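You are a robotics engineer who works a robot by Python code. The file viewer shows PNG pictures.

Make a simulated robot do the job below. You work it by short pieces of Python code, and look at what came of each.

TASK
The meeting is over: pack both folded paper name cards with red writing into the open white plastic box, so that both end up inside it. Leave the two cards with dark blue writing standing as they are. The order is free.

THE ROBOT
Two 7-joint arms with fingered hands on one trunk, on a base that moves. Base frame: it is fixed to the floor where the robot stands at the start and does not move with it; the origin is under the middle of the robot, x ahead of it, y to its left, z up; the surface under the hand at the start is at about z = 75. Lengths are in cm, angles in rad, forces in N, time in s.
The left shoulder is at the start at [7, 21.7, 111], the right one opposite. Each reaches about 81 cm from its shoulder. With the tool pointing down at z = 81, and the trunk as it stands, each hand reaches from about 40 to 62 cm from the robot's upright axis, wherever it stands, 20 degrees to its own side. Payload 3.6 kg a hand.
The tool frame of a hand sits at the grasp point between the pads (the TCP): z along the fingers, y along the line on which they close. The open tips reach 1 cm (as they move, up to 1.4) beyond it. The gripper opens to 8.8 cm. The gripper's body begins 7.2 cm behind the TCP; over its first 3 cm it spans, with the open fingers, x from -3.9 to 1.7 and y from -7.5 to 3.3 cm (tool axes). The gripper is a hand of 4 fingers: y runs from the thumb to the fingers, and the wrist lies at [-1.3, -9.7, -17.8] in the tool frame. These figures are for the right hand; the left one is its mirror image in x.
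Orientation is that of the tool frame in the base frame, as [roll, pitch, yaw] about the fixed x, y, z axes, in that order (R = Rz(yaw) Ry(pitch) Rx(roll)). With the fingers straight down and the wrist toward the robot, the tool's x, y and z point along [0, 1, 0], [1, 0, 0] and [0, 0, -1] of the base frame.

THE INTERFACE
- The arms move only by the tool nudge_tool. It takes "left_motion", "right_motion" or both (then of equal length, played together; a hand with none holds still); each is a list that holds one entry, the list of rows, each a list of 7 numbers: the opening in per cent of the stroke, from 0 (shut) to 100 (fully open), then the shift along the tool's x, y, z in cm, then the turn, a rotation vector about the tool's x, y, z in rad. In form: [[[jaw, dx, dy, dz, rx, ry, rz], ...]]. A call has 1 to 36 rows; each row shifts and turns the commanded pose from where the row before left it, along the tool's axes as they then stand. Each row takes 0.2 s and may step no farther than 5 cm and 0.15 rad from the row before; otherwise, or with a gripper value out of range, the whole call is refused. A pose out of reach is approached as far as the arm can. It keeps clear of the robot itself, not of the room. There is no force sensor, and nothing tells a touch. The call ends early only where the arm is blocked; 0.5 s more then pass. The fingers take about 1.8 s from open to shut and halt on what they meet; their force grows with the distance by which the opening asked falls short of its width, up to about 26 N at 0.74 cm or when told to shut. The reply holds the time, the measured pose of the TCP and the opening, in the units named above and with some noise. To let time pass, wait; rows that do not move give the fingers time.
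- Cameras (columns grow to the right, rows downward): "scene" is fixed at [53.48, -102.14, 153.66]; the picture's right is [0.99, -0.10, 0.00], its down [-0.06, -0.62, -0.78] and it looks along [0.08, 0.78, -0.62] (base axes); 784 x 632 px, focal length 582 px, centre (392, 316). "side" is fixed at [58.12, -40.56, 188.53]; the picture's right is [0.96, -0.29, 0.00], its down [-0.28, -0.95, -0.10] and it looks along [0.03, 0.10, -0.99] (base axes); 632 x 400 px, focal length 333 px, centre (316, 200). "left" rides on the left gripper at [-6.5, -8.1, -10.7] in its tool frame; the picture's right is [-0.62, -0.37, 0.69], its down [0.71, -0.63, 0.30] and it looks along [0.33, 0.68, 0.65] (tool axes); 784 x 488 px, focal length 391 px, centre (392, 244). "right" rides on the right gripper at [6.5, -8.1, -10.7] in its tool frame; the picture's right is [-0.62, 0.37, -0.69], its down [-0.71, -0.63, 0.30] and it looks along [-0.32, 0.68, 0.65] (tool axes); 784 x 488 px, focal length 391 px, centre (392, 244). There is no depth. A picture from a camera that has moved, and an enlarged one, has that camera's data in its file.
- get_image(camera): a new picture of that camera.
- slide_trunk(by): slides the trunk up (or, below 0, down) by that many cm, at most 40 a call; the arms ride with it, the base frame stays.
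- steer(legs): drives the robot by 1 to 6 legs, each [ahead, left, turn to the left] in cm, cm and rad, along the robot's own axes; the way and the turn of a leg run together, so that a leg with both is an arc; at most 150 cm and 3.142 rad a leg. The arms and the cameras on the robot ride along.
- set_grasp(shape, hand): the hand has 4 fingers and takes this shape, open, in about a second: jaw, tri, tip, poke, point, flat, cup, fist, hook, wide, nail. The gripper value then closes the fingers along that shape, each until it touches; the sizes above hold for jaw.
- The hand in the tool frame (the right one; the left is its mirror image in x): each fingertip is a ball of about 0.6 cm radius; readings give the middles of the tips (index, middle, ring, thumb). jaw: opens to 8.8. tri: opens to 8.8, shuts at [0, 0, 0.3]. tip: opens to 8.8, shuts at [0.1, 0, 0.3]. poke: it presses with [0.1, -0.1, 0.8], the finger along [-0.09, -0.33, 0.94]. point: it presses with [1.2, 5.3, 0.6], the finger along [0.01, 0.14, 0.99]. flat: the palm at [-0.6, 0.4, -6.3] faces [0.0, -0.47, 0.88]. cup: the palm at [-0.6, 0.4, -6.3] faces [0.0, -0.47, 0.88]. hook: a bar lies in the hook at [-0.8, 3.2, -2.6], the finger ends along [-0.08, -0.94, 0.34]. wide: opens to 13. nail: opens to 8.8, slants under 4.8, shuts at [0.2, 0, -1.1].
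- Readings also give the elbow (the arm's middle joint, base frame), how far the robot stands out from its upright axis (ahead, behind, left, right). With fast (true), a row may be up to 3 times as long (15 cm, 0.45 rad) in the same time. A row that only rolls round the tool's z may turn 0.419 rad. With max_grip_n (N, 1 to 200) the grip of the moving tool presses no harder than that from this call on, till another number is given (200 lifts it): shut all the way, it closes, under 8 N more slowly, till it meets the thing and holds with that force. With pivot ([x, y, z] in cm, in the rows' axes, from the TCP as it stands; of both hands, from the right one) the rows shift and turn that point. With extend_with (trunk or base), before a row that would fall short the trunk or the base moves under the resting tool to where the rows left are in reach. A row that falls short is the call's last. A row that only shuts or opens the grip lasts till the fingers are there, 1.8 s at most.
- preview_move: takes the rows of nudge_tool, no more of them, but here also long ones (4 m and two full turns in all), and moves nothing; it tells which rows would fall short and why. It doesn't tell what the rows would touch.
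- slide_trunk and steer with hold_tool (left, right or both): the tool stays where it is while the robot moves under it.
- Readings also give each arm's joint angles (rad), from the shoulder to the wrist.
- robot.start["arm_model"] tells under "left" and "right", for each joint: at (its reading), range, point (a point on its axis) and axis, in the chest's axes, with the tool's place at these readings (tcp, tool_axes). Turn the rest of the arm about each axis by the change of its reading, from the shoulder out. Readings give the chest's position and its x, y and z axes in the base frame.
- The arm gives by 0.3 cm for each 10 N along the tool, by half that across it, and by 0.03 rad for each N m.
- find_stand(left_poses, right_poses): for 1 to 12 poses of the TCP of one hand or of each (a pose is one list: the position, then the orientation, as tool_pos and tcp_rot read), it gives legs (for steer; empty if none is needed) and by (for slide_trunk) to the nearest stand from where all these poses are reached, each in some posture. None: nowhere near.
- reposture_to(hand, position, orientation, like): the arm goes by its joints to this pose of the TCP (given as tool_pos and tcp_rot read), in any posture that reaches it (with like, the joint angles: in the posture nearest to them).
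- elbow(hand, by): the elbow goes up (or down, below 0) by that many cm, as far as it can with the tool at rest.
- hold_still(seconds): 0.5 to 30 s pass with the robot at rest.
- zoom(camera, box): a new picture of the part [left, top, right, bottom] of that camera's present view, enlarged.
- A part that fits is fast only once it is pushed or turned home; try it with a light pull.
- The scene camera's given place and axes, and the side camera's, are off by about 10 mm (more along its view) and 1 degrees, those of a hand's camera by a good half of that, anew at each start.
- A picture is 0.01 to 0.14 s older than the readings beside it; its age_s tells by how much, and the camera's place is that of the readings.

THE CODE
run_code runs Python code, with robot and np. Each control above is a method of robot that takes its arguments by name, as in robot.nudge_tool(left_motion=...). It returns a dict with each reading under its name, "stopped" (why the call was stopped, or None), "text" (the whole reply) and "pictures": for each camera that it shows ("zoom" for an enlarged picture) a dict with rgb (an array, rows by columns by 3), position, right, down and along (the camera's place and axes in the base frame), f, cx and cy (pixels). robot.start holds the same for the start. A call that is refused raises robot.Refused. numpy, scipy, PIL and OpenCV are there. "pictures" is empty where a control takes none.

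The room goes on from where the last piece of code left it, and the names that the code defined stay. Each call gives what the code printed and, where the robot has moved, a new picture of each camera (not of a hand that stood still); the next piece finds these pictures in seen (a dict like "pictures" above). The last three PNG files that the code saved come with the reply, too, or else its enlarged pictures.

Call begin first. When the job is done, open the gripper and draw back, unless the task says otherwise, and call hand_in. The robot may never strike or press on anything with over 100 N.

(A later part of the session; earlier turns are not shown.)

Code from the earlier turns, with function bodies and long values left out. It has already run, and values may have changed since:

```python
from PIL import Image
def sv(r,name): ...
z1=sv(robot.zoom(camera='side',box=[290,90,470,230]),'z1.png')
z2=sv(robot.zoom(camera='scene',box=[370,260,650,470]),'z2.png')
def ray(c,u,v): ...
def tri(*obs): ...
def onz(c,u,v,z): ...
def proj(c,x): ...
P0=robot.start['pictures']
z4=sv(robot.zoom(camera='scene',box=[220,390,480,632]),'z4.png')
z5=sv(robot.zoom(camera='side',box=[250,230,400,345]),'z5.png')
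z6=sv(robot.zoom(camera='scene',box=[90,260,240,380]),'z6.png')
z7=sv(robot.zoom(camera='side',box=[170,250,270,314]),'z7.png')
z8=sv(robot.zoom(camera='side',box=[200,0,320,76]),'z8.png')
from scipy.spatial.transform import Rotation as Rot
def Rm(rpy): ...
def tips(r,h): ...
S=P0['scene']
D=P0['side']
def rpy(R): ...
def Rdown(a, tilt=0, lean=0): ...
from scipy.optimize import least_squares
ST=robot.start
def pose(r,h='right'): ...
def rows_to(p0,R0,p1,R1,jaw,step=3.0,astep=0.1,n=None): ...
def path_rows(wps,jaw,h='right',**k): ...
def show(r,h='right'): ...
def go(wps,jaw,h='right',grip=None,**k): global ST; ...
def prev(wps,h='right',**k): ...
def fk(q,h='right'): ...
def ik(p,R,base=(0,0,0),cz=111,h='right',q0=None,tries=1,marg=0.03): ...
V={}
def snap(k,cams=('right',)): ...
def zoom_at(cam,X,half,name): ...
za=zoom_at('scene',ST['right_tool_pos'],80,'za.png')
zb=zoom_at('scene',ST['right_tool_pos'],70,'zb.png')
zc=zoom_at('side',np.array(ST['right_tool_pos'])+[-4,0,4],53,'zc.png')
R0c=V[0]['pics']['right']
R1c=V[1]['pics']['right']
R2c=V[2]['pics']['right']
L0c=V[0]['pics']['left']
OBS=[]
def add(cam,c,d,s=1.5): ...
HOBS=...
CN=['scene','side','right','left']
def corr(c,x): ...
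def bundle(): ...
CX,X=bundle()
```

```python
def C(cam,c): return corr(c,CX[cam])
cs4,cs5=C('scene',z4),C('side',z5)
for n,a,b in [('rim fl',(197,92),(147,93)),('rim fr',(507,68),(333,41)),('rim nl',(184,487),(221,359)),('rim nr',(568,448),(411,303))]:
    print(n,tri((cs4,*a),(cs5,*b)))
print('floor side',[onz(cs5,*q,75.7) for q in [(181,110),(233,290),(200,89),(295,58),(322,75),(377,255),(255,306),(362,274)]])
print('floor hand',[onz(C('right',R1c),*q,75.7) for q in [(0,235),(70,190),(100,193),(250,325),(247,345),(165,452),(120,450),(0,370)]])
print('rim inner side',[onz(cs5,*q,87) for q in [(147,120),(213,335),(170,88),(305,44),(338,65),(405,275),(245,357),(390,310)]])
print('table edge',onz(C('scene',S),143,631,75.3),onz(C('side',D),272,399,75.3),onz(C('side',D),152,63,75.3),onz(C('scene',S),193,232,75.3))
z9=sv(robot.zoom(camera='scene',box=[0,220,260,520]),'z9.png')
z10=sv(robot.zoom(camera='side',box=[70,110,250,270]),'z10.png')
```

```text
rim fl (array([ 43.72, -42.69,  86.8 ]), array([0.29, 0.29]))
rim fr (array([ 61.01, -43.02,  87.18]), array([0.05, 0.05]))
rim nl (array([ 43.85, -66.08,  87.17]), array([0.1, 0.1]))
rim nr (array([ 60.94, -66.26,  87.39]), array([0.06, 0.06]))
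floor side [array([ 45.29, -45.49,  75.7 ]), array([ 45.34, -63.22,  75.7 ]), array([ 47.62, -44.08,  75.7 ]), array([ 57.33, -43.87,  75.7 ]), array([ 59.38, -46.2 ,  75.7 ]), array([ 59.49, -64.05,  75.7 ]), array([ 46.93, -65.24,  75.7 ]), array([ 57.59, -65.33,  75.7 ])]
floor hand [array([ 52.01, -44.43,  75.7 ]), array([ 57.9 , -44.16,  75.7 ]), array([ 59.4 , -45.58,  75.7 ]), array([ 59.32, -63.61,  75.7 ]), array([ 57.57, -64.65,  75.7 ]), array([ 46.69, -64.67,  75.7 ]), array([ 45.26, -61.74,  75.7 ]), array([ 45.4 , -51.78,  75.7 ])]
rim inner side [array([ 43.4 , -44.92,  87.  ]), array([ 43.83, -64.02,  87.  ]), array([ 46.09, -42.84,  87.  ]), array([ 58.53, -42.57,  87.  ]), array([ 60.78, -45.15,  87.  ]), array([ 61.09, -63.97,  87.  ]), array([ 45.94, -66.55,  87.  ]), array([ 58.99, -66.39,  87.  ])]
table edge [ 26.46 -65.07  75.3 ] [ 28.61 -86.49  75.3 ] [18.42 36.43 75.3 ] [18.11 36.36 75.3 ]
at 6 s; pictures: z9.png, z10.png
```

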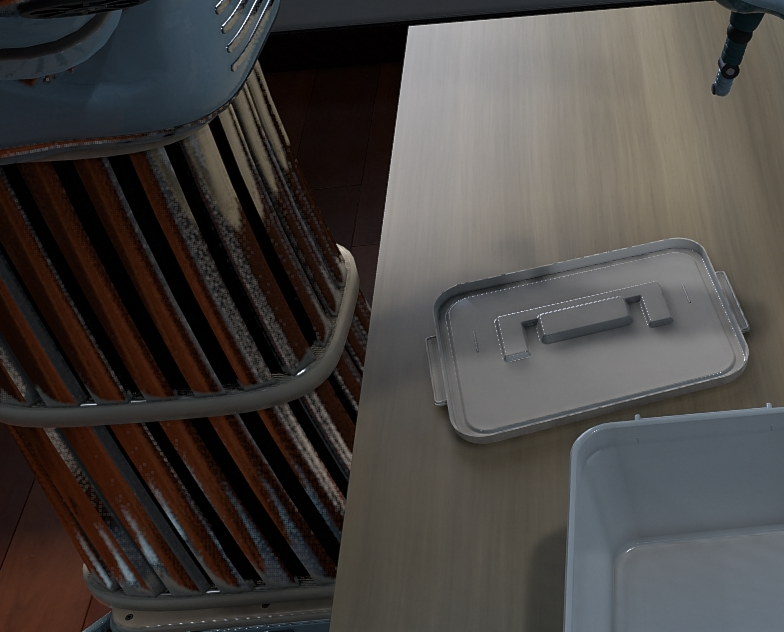

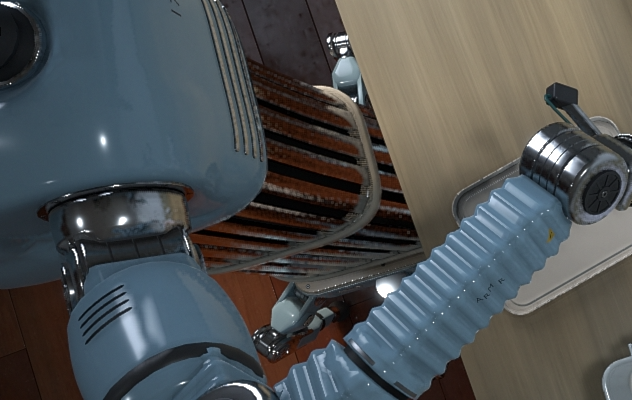

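```python
cA=(X['Arf']+X['Arn'])/2;dA=X['Arf']-X['Arn'];aA=np.arctan2(dA[1],dA[0])-np.pi/2
print(cA,aA)
RA=Rdown(aA)
gA=cA+RA[:,0]*0.4+[0,0,-2.4]
r=go([(gA+[0,0,14],RA),(gA+[0,0,6],RA)],60,step=2.5)
snap(3)
from PIL import ImageDraw
def overlay(c,cam,pts,name):
    im=Image.fromarray(c['rgb']).copy();d=ImageDraw.Draw(im);cc=C(cam,c)
    for p in pts:
        u,v=proj(cc,p);d.ellipse([u-3,v-3,u+3,v+3],outline=(0,255,0))
    im.save(name)
overlay(V[3]['pics']['right'],'right',[X[k] for k in X]+list(tips(ST,'right'))+[gA],'o1.png')
zb=zoom_at('scene',gA,80,'zb.png')
```

```text
[ 66.79960688 -24.42230497  87.78857098] -0.09463890737539504
t 8.8 stopped None pos [66.79, -24.13, 91.41] rot [3.139, 0.0, 1.476] w 5.34 
 q [-1.045, 2.56, 0.658, 1.382, 1.602, -0.635, 0.93] elbow [29.09, -35.29, 121.57] base [0.08, 0.11, 0.003] chest [-0.12, -0.02, 111.28] 
 tips [[0.48, 3.19, 0.44], [-0.87, 3.24, 0.31], [-2.25, 3.21, -0.01], [-0.01, -3.34, 0.29]]
at 9 s; pictures: scene, right, side, o1.png, zb.png
```

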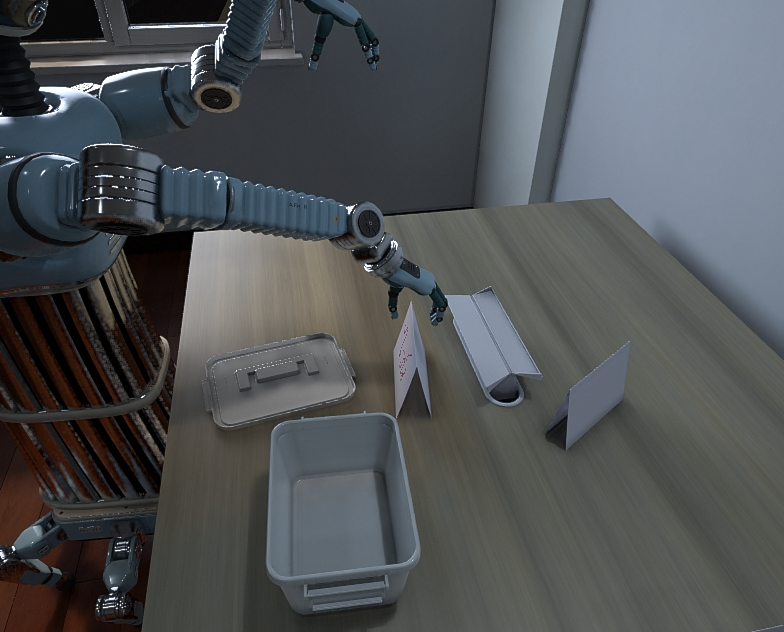

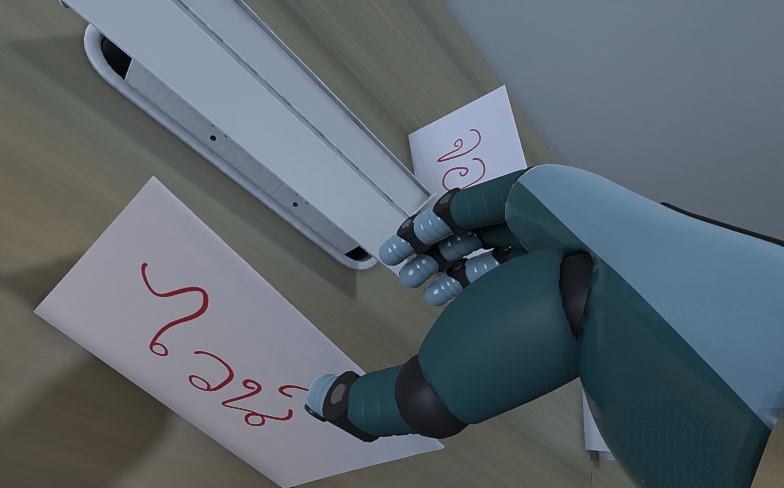

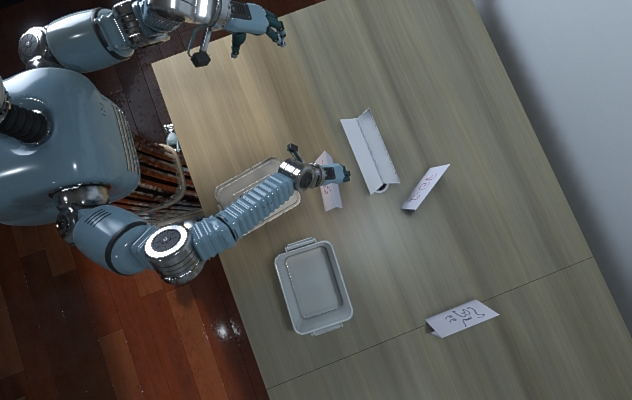

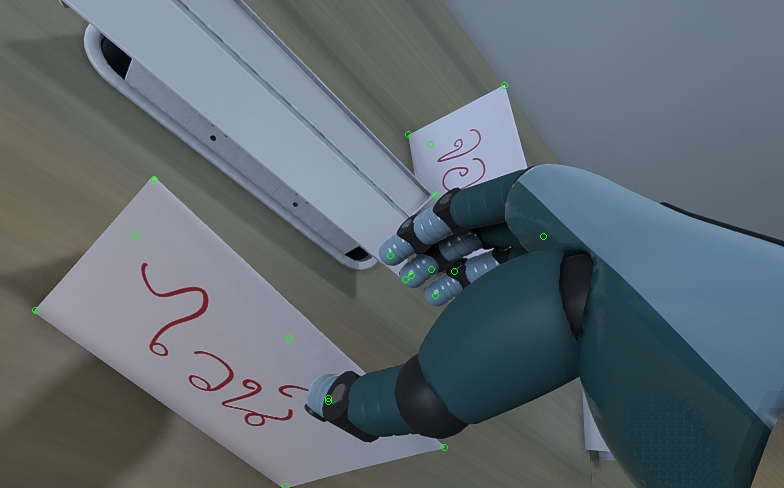

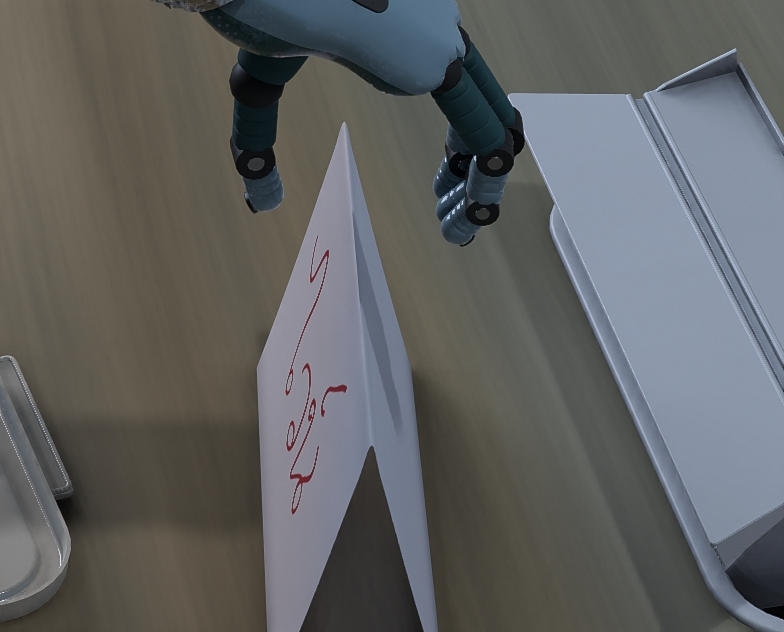

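```python
ST=robot.elbow(hand='right',by=-12);show(ST)
r=go([(gA+[0,0,3],RA),(gA,RA)],60,step=1.5)
```

```text
t 9.8 stopped None pos [66.8, -24.11, 91.43] rot [3.139, 0.002, 1.474] w 5.34 
 q [-1.166, 2.459, 0.885, 1.381, 1.443, -0.761, 0.92] elbow [28.79, -37.41, 118.63] base [0.08, 0.11, 0.003] chest [-0.09, 0.06, 111.2] 
 tips [[0.48, 3.19, 0.44], [-0.87, 3.24, 0.31], [-2.25, 3.21, -0.01], [-0.01, -3.34, 0.29]]
t 11.2 stopped None pos [66.85, -23.99, 86.85] rot [3.139, 0.0, 1.476] w 5.34 
 q [-1.155, 2.56, 0.695, 1.349, 1.496, -0.602, 0.998] elbow [30.05, -35.32, 118.84] base [0.08, 0.11, 0.003] chest [-0.01, -0.04, 110.82] 
 tips [[0.48, 3.19, 0.44], [-0.87, 3.24, 0.31], [-2.25, 3.21, -0.01], [-0.01, -3.34, 0.29]]
at 11 s; pictures: scene, right, side
```

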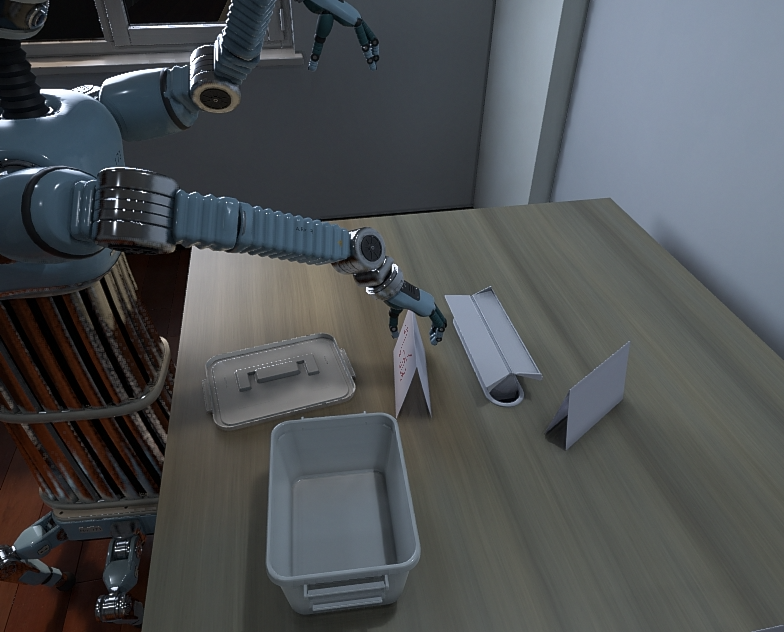

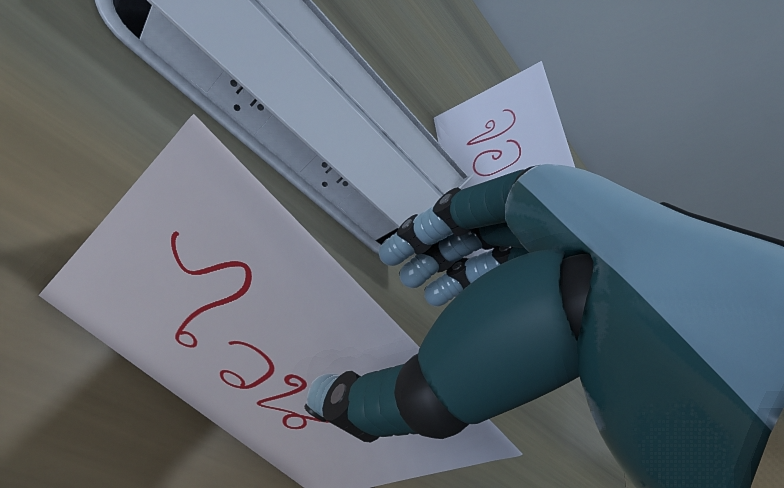

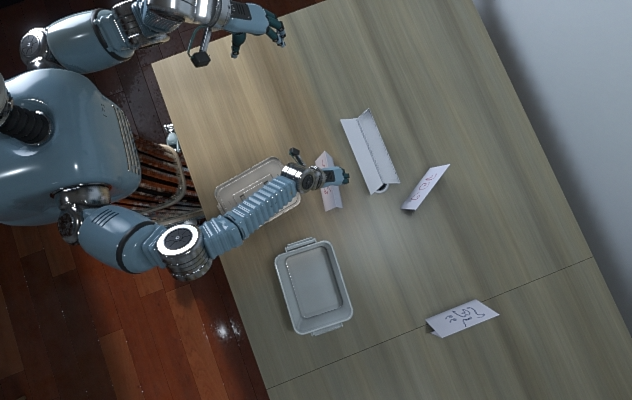

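```python
print(ST['text'])
r=go([(gA+[0,0,8],RA),([60,-30,104],RA)],60,step=2.5)
e,q,el=ik([60,-30,104],RA,q0=[1.1,0.8,-0.6,1.4,0.8,-1.6,0.4]);print(e,q,el)
```

```text
time: 11.2
left_tool_pos: [56.84, -0.42, 125.7]
left_tcp_rot: [-3.141, 0.0, 1.572]
left_width: 8.73
left_shape: jaw
left_fingertips: [[-0.54, 4.87, 0.26], [0.88, 5.02, 0.27], [2.3, 5.05, 0.01], [0.02, -5.07, 0.15]]
left_joint angles: [1.78, -0.122, -0.567, 0.97, 0.51, -2.0, 0.595]
left_elbow: [33.39, 16.83, 118.91]
right_tool_pos: [66.85, -23.99, 86.85]
right_tcp_rot: [3.139, 0.0, 1.476]
right_width: 5.34
right_shape: jaw
right_fingertips: [[0.48, 3.19, 0.44], [-0.87, 3.24, 0.31], [-2.25, 3.21, -0.01], [-0.01, -3.34, 0.29]]
right_joint angles: [-1.155, 2.56, 0.695, 1.349, 1.496, -0.602, 0.998]
right_elbow: [30.05, -35.32, 118.84]
right hand out of reach, approached as far as the arm can: row 5 (row 5: joint 1, 2 at its end (1 is at the shoulder); short by 1.5 cm and 0.0 rad)
right joints allow a turn about the tool's z of: [0.0, -0.175]
trunk travel left (down, up): [-60.0, 34.0]
robot x, y, heading: [0.08, 0.11, 0.003]
stands out: [72.7, 31.6, 37.3, 43.1]
chest position: [-0.01, -0.04, 110.82]
chest axes: [[1.0, 0.0, 0.0004], [0.0, 1.0, 0.0002], [-0.0004, -0.0002, 1.0]]
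t 13.4 stopped None pos [59.87, -30.07, 104.12] rot [-3.141, -0.001, 1.476] w 5.34 
 q [-0.682, 2.222, 0.717, 1.635, 1.651, -0.948, 0.716] elbow [20.51, -42.81, 123.7] base [0.08, 0.11, 0.003] chest [0.0, -0.04, 110.82] 
 tips [[0.48, 3.19, 0.44], [-0.87, 3.24, 0.31], [-2.25, 3.21, -0.01], [-0.01, -3.34, 0.29]]
0.0 [ 1.07  0.83 -0.54  1.64  0.86 -1.64  0.48] [ 25.6 -41.1 103.7]
at 13 s; pictures: scene, right, side
```

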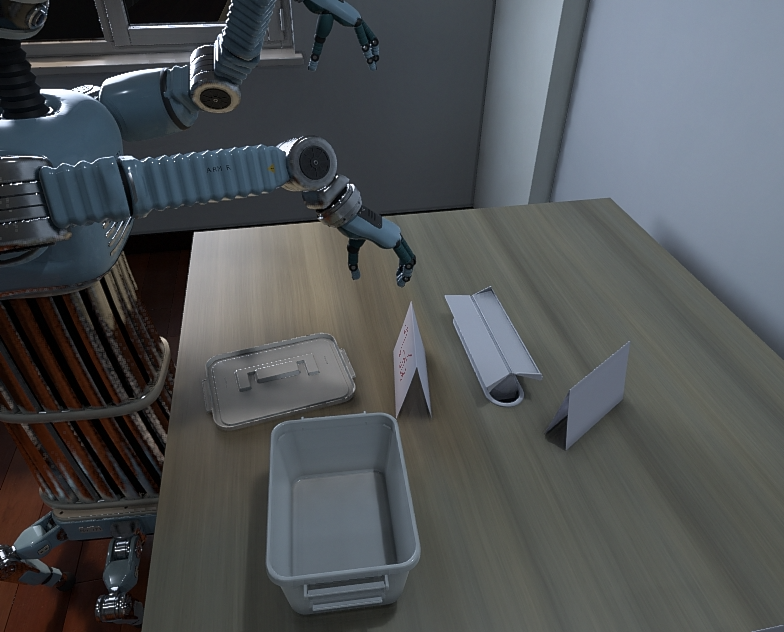

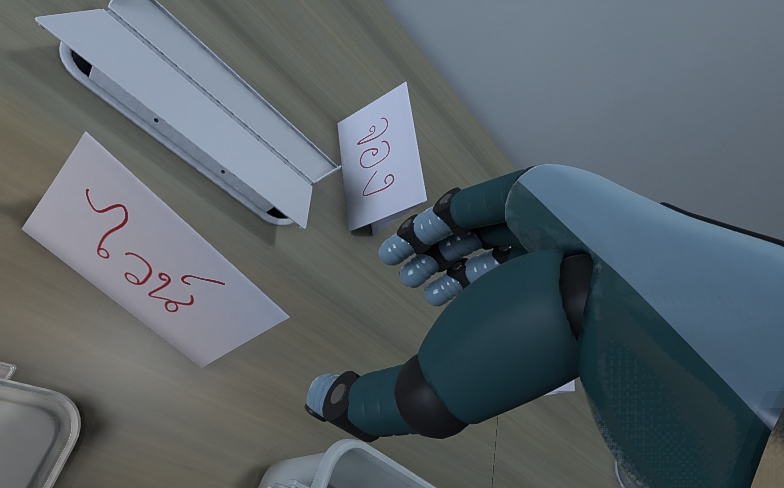

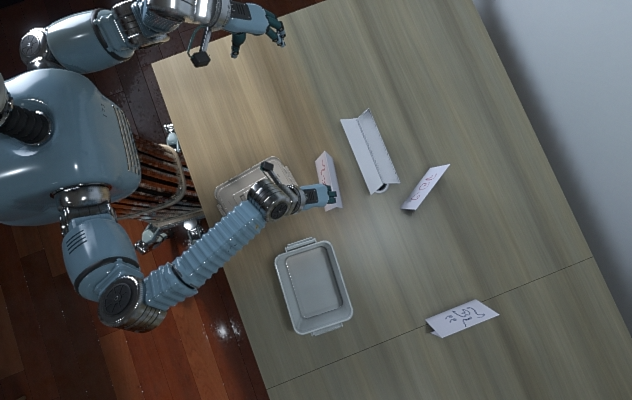

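```python
q0=np.array(ST['right_joint angles'])
path=[fk(q0+(q-q0)*s)[0]+[0,0,111] for s in np.linspace(0,1,9)]
print(np.round(path,1))
if min(p[2] for p in path)>97:
    ST=robot.reposture_to(hand='right',position=[60,-30,104],orientation=[float(v) for v in rpy(RA)],like=[float(v) for v in q]);show(ST)
```

```text
[[ 59.9 -30.  104.2]
 [ 57.4 -40.6 107. ]
 [ 54.  -48.1 107. ]
 [ 51.3 -52.2 104.9]
 [ 50.5 -52.7 101.8]
 [ 51.8 -50.1  99.2]
 [ 54.5 -44.9  98.5]
 [ 57.6 -37.9 100.1]
 [ 59.9 -30.  104.2]]
t 17.3 stopped None pos [59.95, -29.95, 104.02] rot [-3.141, -0.003, 1.476] w 5.34 
 q [1.152, 0.901, -0.677, 1.632, 0.948, -1.58, 0.531] elbow [24.97, -42.52, 105.38] base [0.08, 0.11, 0.003] chest [0.02, -0.01, 110.86] 
 tips [[0.48, 3.19, 0.44], [-0.87, 3.24, 0.31], [-2.25, 3.21, -0.01], [-0.01, -3.34, 0.29]]
at 17 s; pictures: scene, side
```

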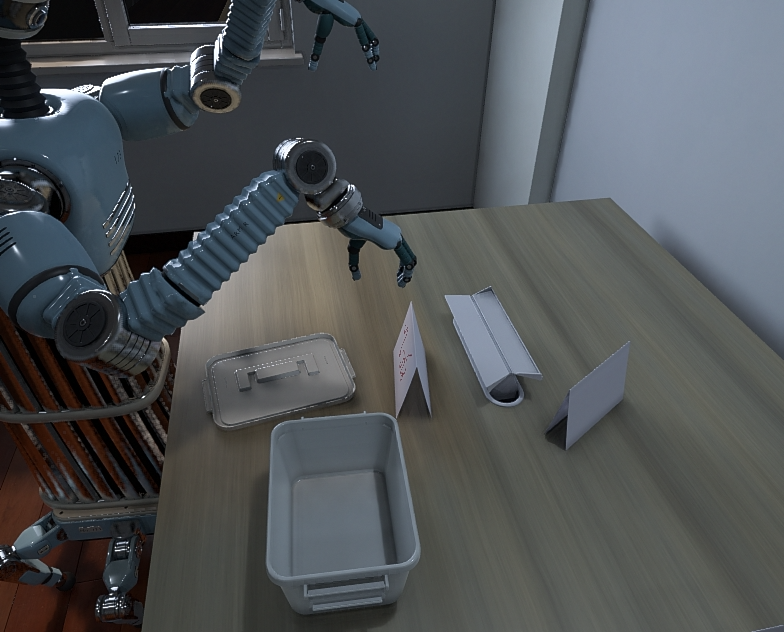

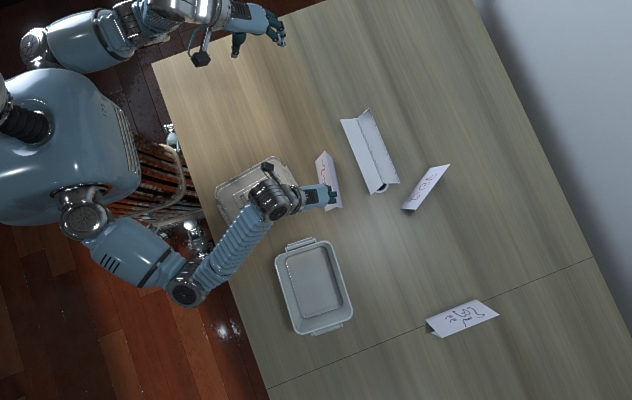

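```python
r=go([(gA+[0,0,10],RA),(gA+[0,0,5],RA)],60,step=2.5)
r=go([(gA,RA)],60,step=1.3)
print(gA)
zb=zoom_at('scene',gA,80,'zb.png')
```

```text
t 19.4 stopped None pos [66.86, -24.16, 90.27] rot [-3.141, 0.002, 1.477] w 5.34 
 q [1.049, 0.665, -0.852, 1.367, 0.726, -1.286, 0.588] elbow [27.9, -37.18, 101.29] base [0.08, 0.11, 0.003] chest [-0.04, 0.01, 111.11] 
 tips [[0.48, 3.19, 0.44], [-0.87, 3.24, 0.31], [-2.25, 3.21, -0.01], [-0.01, -3.34, 0.29]]
t 20.5 stopped None pos [67.17, -24.18, 85.46] rot [-3.141, 0.002, 1.475] w 5.34 
 q [0.977, 0.648, -0.869, 1.33, 0.684, -1.192, 0.604] elbow [27.32, -36.7, 99.4] base [0.08, 0.11, 0.003] chest [-0.05, -0.02, 111.11] 
 tips [[0.48, 3.19, 0.44], [-0.87, 3.24, 0.31], [-2.25, 3.21, -0.01], [-0.01, -3.34, 0.29]]
[ 66.83740596 -24.02409494  85.38857098]
at 20 s; pictures: scene, right, side, zb.png
```

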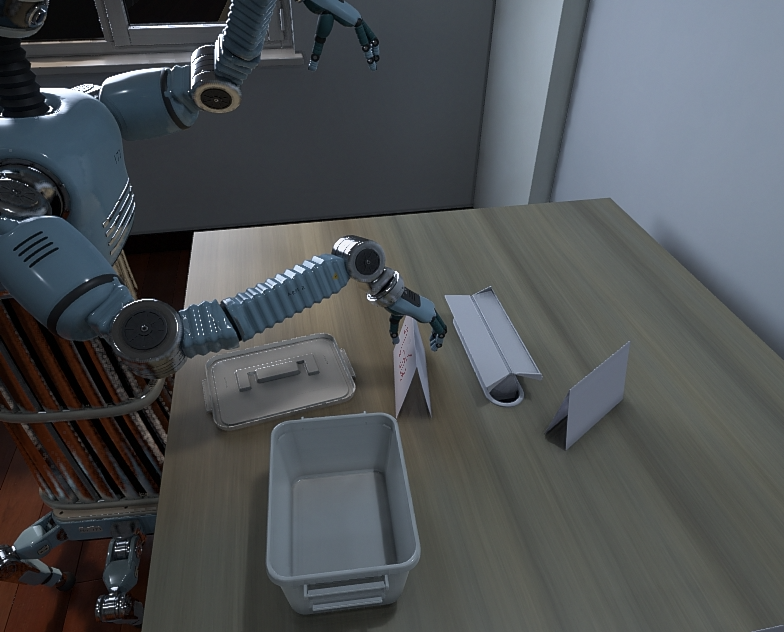

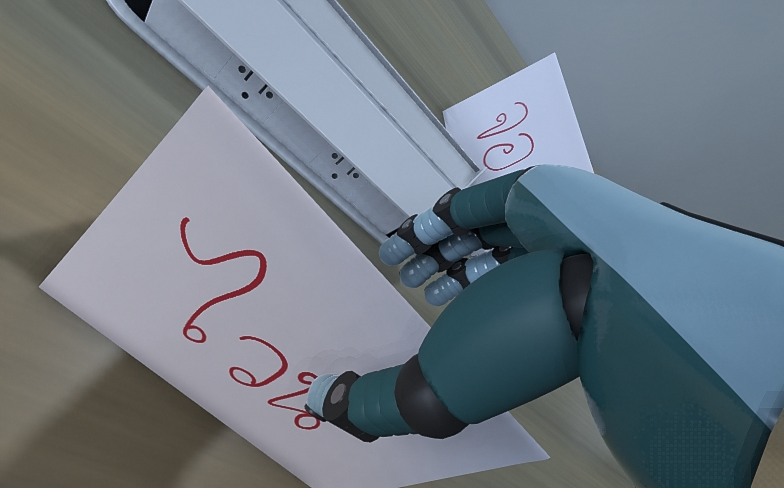

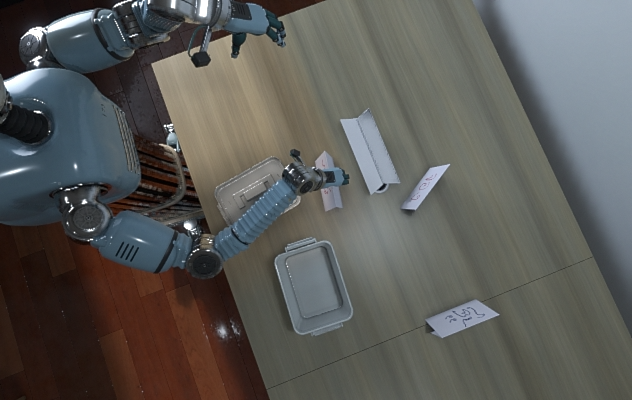

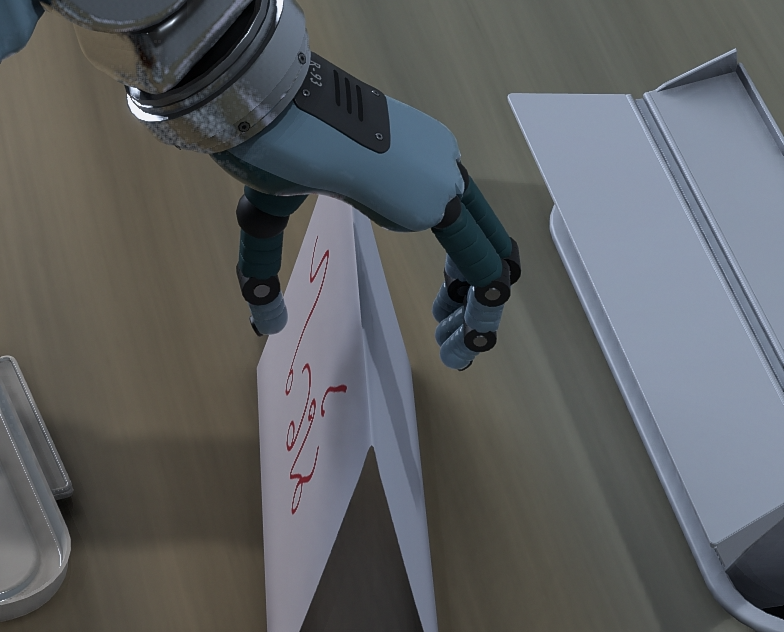

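```python
r=go([(gA,RA)],60)
ST=robot.nudge_tool(right_motion=[[[30,0,0,0,0,0,0]]],max_grip_n=4);show(ST)
ST=robot.nudge_tool(right_motion=[[[0,0,0,0,0,0,0],[0,0,0,0,0,0,0],[0,0,0,0,0,0,0]]],max_grip_n=4);show(ST)
zb=zoom_at('scene',gA,80,'zb.png')
```

```text
t 21.1 stopped None pos [66.5, -23.94, 85.43] rot [-3.141, 0.002, 1.475] w 5.34 
 q [0.967, 0.658, -0.867, 1.354, 0.679, -1.199, 0.618] elbow [27.15, -36.84, 99.27] base [0.08, 0.11, 0.003] chest [-0.07, -0.02, 111.11] 
 tips [[0.48, 3.19, 0.44], [-0.87, 3.24, 0.31], [-2.25, 3.21, -0.01], [-0.01, -3.34, 0.29]]
t 22.1 stopped None pos [66.51, -23.93, 85.46] rot [-3.141, 0.002, 1.475] w 2.79 
 q [0.967, 0.658, -0.867, 1.354, 0.681, -1.199, 0.618] elbow [27.15, -36.84, 99.27] base [0.08, 0.11, 0.003] chest [-0.07, -0.01, 111.11] 
 tips [[0.49, 1.91, 0.29], [-0.95, 2.05, 0.34], [-2.27, 2.0, -0.02], [-0.04, -1.98, 0.17]]
t 23.8 stopped None pos [66.51, -23.92, 85.46] rot [-3.141, 0.002, 1.477] w 0.01 
 q [0.967, 0.658, -0.867, 1.354, 0.681, -1.199, 0.618] elbow [27.15, -36.84, 99.27] base [0.08, 0.11, 0.003] chest [-0.07, -0.01, 111.11] 
 tips [[0.49, 0.3, 0.41], [-1.04, 0.37, 0.39], [-2.32, -0.08, 0.02], [-0.01, -0.84, 0.29]]
at 24 s; pictures: scene, right, side, zb.png
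```

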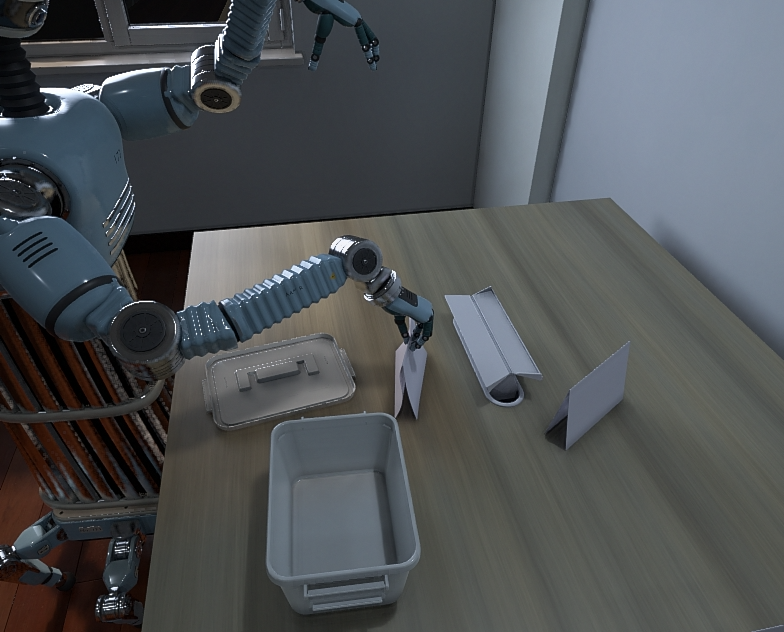

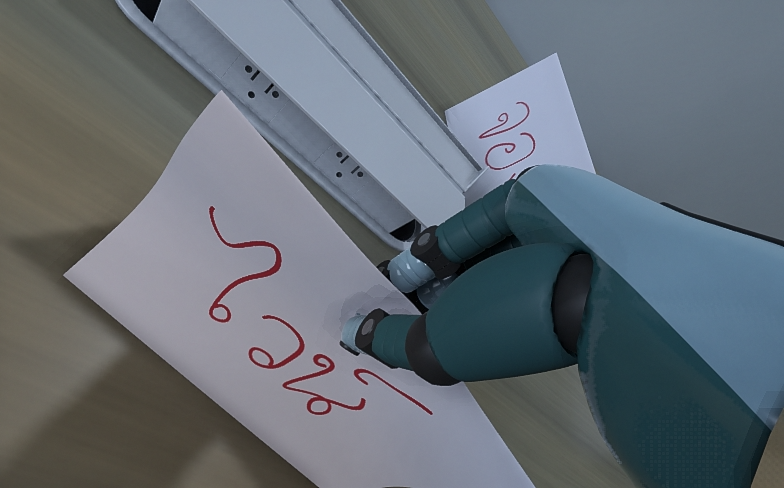

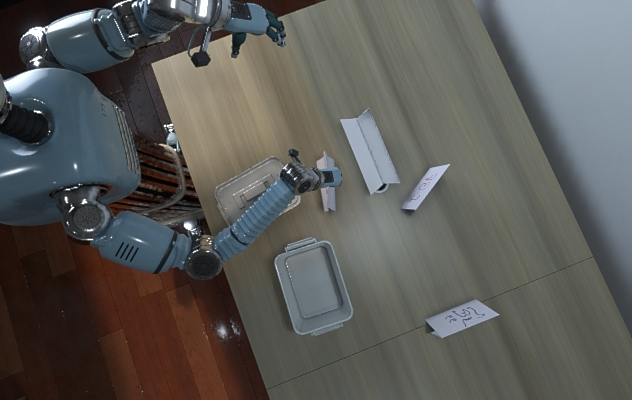

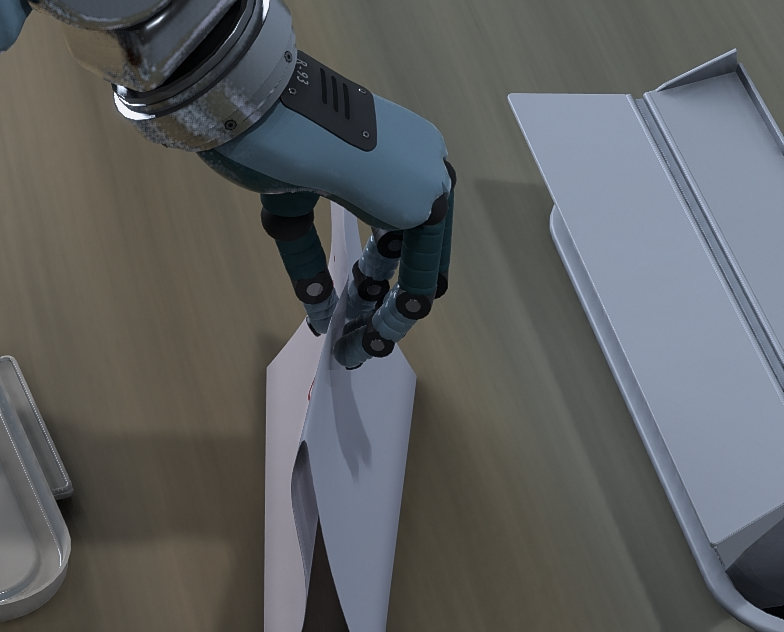

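```python
p,R=pose(ST)
r=go([(p+[0,0,3],RA)],0,step=0.8)
r=go([(p+[0,0,16],RA)],0,step=1.5)
zb=zoom_at('scene',np.array(ST['right_tool_pos'])-[0,0,4],90,'zb.png')
zc=zoom_at('side',np.array(ST['right_tool_pos'])-[0,0,4],70,'zc.png')
```

```text
t 25.3 stopped None pos [66.6, -24.0, 88.57] rot [-3.141, -0.006, 1.476] w 0.01 
 q [1.007, 0.661, -0.843, 1.375, 0.707, -1.258, 0.604] elbow [27.72, -37.05, 100.32] base [0.08, 0.11, 0.003] chest [-0.07, -0.01, 111.1] 
 tips [[0.46, 0.19, 0.44], [-0.91, 0.32, 0.41], [-2.28, -0.17, 0.02], [-0.04, -0.81, 0.3]]
t 27.5 stopped None pos [66.51, -23.71, 101.24] rot [3.141, 0.002, 1.477] w 0.01 
 q [1.246, 0.628, -0.801, 1.358, 0.791, -1.501, 0.541] elbow [30.15, -36.41, 105.42] base [0.08, 0.11, 0.003] chest [-0.04, 0.05, 110.95] 
 tips [[0.46, 0.19, 0.44], [-0.91, 0.32, 0.41], [-2.28, -0.17, 0.02], [-0.04, -0.81, 0.3]]
at 28 s; pictures: scene, right, side, zb.png, zc.png
```

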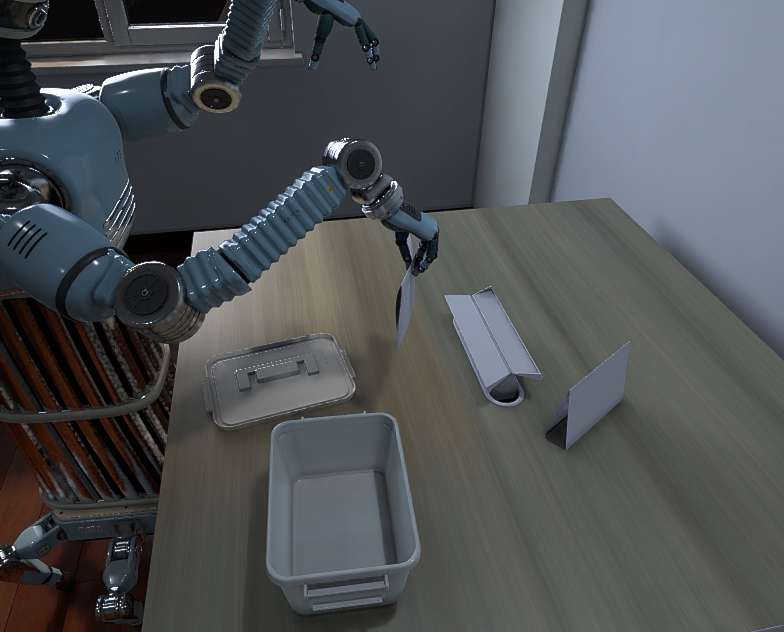

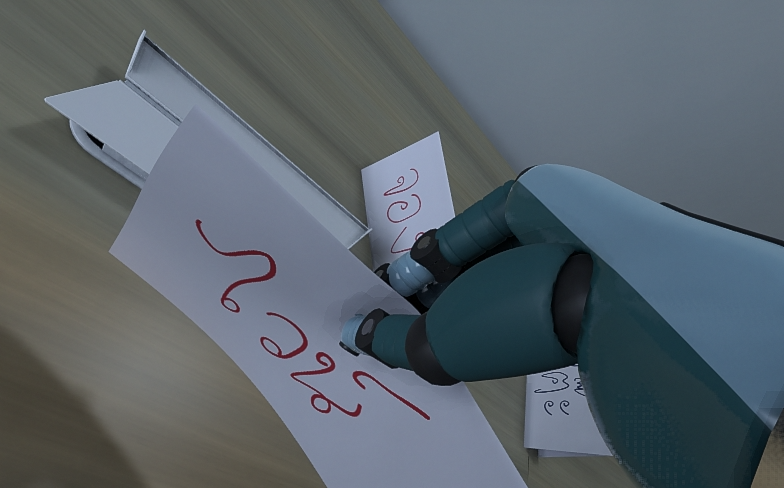

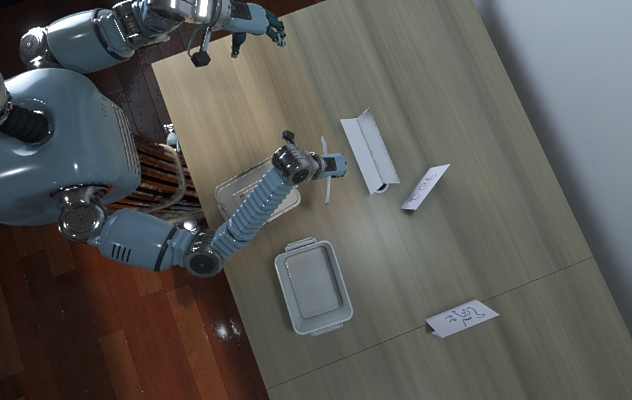

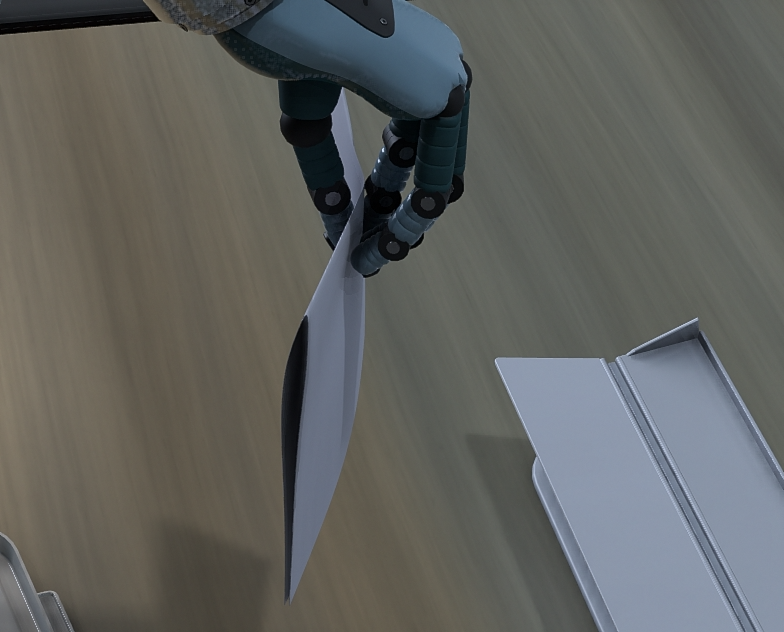

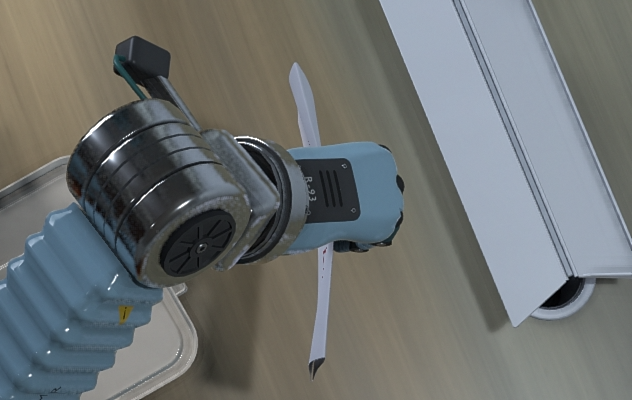

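```python
snap(4);p,R=pose(ST)
cr=C('right',V[4]['pics']['right']);cb=C('scene',zb);cc=C('side',zc)
def loc(x): return np.round(R.T@(np.array(x)-p),2)
for n,o in dict(rn=[(cb,306,317),(cc,309,363)],bn=[(cb,288,603),(cc,314,379)],rf=[(cr,193,107),(cc,296,64),(cb,343,88)],bf=[(cr,110,251),(cc,296,66)]).items():
    x,e=tri(*o);print(n,x,e,loc(x))
for ph in (0,-0.4,-0.7,-0.9):
    Rr=Rdown(0.1,0,ph);print(ph,Rr[:,2].round(2),ik([54,-54,85],Rr),ik([54,-54,100],Rr))
for ph in (0.4,0.7,0.9):
    Rr=Rdown(0.1,0,ph);print(ph,Rr[:,2].round(2),ik([54,-54,85],Rr),ik([54,-54,100],Rr))
```

```text
rn [ 62.64 -32.62 103.65] [0.44 0.44] [-9.24 -3.02 -2.39]
bn [ 62.85 -32.57  90.72] [0.09 0.09] [-9.14 -2.82 10.54]
rf [ 66.93 -14.93 102.23] [0.25 0.17 0.16] [ 8.78 -0.4  -1.01]
bf [ 66.37 -14.44  95.34] [1.65 1.65] [ 9.23 -1.01  5.88]
0 [ 0.  0. -1.] (np.float64(0.0), array([ 0.55,  1.34, -0.58,  1.28,  1.59, -0.88, -0.34]), array([ 13.2, -48.3, 105.6])) (np.float64(0.0), array([ 0.69,  1.1 , -0.03,  1.3 ,  1.16, -1.49, -0.32]), array([ 17.4, -46.3, 103.1]))
-0.4 [ 0.39  0.04 -0.92] (np.float64(0.0), array([-0.12,  1.  ,  0.32,  1.45,  1.5 , -0.71, -0.61]), array([  8. , -45.5,  96.6])) (np.float64(0.0), array([ 0.39,  0.75,  0.56,  1.55,  1.02, -1.36, -0.5 ]), array([ 16.5, -41.7,  94.1]))
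-0.7 [ 0.64  0.06 -0.76] (np.float64(0.0), array([ 0.75,  1.59, -1.34,  1.44,  0.99,  0.43,  0.58]), array([  9.1, -49.5, 109.7])) (np.float64(0.0), array([ 0.2 ,  0.65,  0.7 ,  1.63,  1.23, -1.08, -0.66]), array([ 13.3, -40. ,  90.9]))
-0.9 [ 0.78  0.08 -0.62] (np.float64(0.0), array([-0.04,  1.51, -0.6 ,  1.38,  1.14,  0.67,  0.39]), array([  9.3, -49.3, 107.5])) (np.float64(0.0), array([ 0.11,  0.59,  0.73,  1.63,  1.45, -0.9 , -0.84]), array([ 11.5, -38.9,  89.5]))
0.4 [-0.39 -0.04 -0.92] (np.float64(0.0), array([ 0.96,  1.  , -0.64,  0.89,  1.17, -1.44, -0.38]), array([ 21.8, -44.1, 103.5])) (np.float64(0.0), array([ 1.33,  0.98, -0.67,  0.85,  1.07, -1.74, -0.39]), array([ 24. , -43.7, 109.1]))
0.7 [-0.64 -0.06 -0.76] (np.float64(0.69), array([ 1.38,  0.66, -0.95,  0.19,  1.01, -1.54, -0.6 ]), array([ 30.3, -36.8, 108.2])) (np.float64(0.94), array([ 1.69,  0.66, -1.09,  0.19,  1.  , -1.78, -0.6 ]), array([ 30.1, -36.7, 115.1]))
0.9 [-0.78 -0.08 -0.62] (np.float64(2.94), array([ 1.38,  0.62, -1.  ,  0.19,  0.95, -1.62, -0.57]), array([ 30.8, -35.9, 108. ])) (np.float64(3.07), array([ 1.68,  0.63, -1.24,  0.19,  1.04, -1.85, -0.6 ]), array([ 30.8, -35.8, 114.7]))
at 28 s; pictures: none, as the robot has not moved
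```

```python
c9,c10=C('scene',z9),C('side',z10)
print('ring FL',tri((c9,345,250),(c10,335,90)))
print('ring FR',tri((c9,312,383),(c10,368,215)))
for z in (55,60,65,70):
    print(z,'scene',[onz(c9,*q,z)[:2] for q in [(0,415),(150,418),(280,395),(330,355),(353,280),(340,247)]])
    print(z,'side',[onz(c10,*q,z)[:2] for q in [(215,270),(300,248),(365,220),(377,180),(352,100),(320,87)]])
z11=sv(robot.zoom(camera='scene',box=[0,150,400,632]),'z11.png')
z12=sv(robot.zoom(camera='side',box=[60,100,260,280]),'z12.png')
```

```text
ring FL (array([11.87, 10.48, 61.25]), array([0.45, 0.45]))
ring FR (array([ 12.17, -10.27,  61.19]), array([0.64, 0.64]))
55 scene [array([-20.94,  -5.6 ]), array([-5.45, -7.63]), array([ 7.17, -5.69]), array([11.27, -0.12]), array([11.55, 12.31]), array([ 8.9 , 18.64])]
55 side [array([-16.63, -10.46]), array([ -2.61, -10.93]), array([ 8.61, -9.51]), array([12.11, -3.68]), array([11.45, 10.49]), array([ 6.9 , 14.15])]
60 scene [array([-17.19, -10.51]), array([ -2.49, -12.43]), array([  9.49, -10.59]), array([13.38, -5.31]), array([13.64,  6.48]), array([11.13, 12.49])]
60 side [array([-13.88, -11.56]), array([ -0.39, -12.  ]), array([ 10.42, -10.64]), array([13.79, -5.02]), array([13.15,  8.62]), array([ 8.77, 12.14])]
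65 scene [array([-13.44, -15.42]), array([  0.47, -17.24]), array([ 11.81, -15.5 ]), array([ 15.49, -10.5 ]), array([15.74,  0.66]), array([13.36,  6.34])]
65 side [array([-11.14, -12.65]), array([  1.84, -13.08]), array([ 12.23, -11.77]), array([15.46, -6.37]), array([14.85,  6.75]), array([10.65, 10.13])]
70 scene [array([ -9.69, -20.32]), array([  3.43, -22.04]), array([ 14.12, -20.4 ]), array([ 17.59, -15.69]), array([17.83, -5.16]), array([15.59,  0.2 ])]
70 side [array([ -8.4 , -13.75]), array([  4.06, -14.16]), array([ 14.04, -12.9 ]), array([17.14, -7.72]), array([16.55,  4.88]), array([12.52,  8.13])]
at 28 s; pictures: z11.png, z12.png
```

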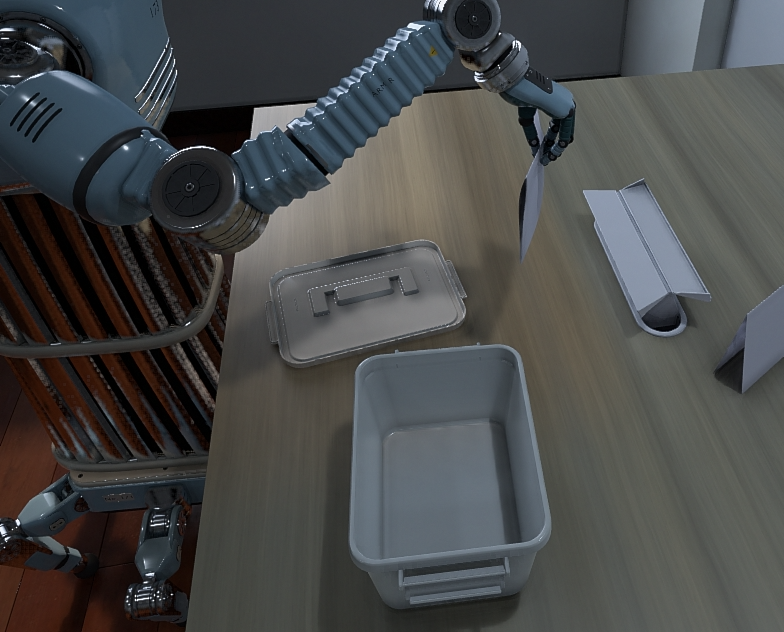

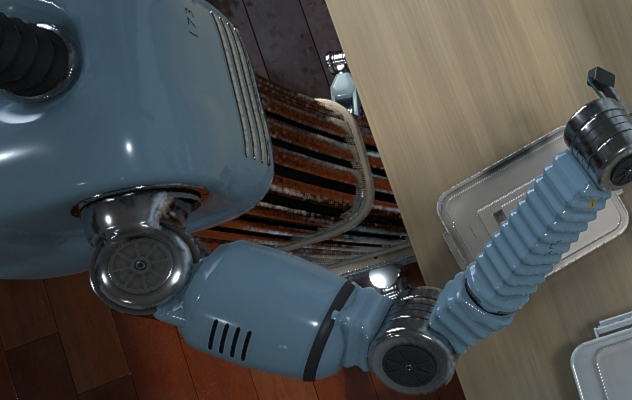

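```python
r=go([([62,-26,103],RA)],0,step=1.5)
ST=robot.steer(legs=[[1.5,-15,0]]);show(ST);print(ST['text'])
```

```text
t 28.9 stopped None pos [61.93, -26.04, 103.18] rot [3.141, 0.002, 1.477] w 0.01 
 q [1.183, 0.778, -0.726, 1.581, 0.86, -1.588, 0.574] elbow [27.23, -39.81, 104.95] base [0.08, 0.11, 0.003] chest [0.01, 0.05, 110.95] 
 tips [[0.46, 0.19, 0.44], [-0.91, 0.32, 0.41], [-2.28, -0.17, 0.02], [-0.04, -0.81, 0.3]]
t 32.1 stopped None pos [63.47, -41.12, 103.24] rot [3.139, 0.004, 1.475] w 0.01 
 q [1.183, 0.777, -0.728, 1.58, 0.86, -1.588, 0.574] elbow [28.59, -54.9, 105.06] base [1.37, -15.09, -0.001] chest [1.51, -14.89, 110.96] 
 tips [[0.46, 0.19, 0.44], [-0.91, 0.32, 0.41], [-2.28, -0.17, 0.02], [-0.04, -0.81, 0.3]]
time: 32.1
left_tool_pos: [58.48, -15.38, 125.72]
left_tcp_rot: [-3.14, 0.0, 1.572]
left_width: 8.73
left_shape: jaw
left_fingertips: [[-0.54, 4.87, 0.26], [0.88, 5.02, 0.27], [2.3, 5.05, 0.01], [0.02, -5.07, 0.15]]
left_joint angles: [1.775, -0.12, -0.567, 0.977, 0.51, -2.002, 0.595]
left_elbow: [34.78, 2.02, 118.83]
right_tool_pos: [63.47, -41.12, 103.24]
right_tcp_rot: [3.139, 0.004, 1.475]
right_width: 0.01
right_shape: jaw
right_fingertips: [[0.46, 0.19, 0.44], [-0.91, 0.32, 0.41], [-2.28, -0.17, 0.02], [-0.04, -0.81, 0.3]]
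right_joint angles: [1.183, 0.777, -0.728, 1.58, 0.86, -1.588, 0.574]
right_elbow: [28.59, -54.9, 105.06]
trunk travel left (down, up): [-60.0, 34.0]
robot x, y, heading: [1.37, -15.09, -0.001]
stands out: [65.6, 32.4, 37.2, 47.5]
chest position: [1.51, -14.89, 110.96]
chest axes: [[1.0, -0.0011, -0.0002], [0.0011, 1.0, -0.0008], [0.0002, 0.0008, 1.0]]
at 32 s; pictures: scene, right, left, side
```

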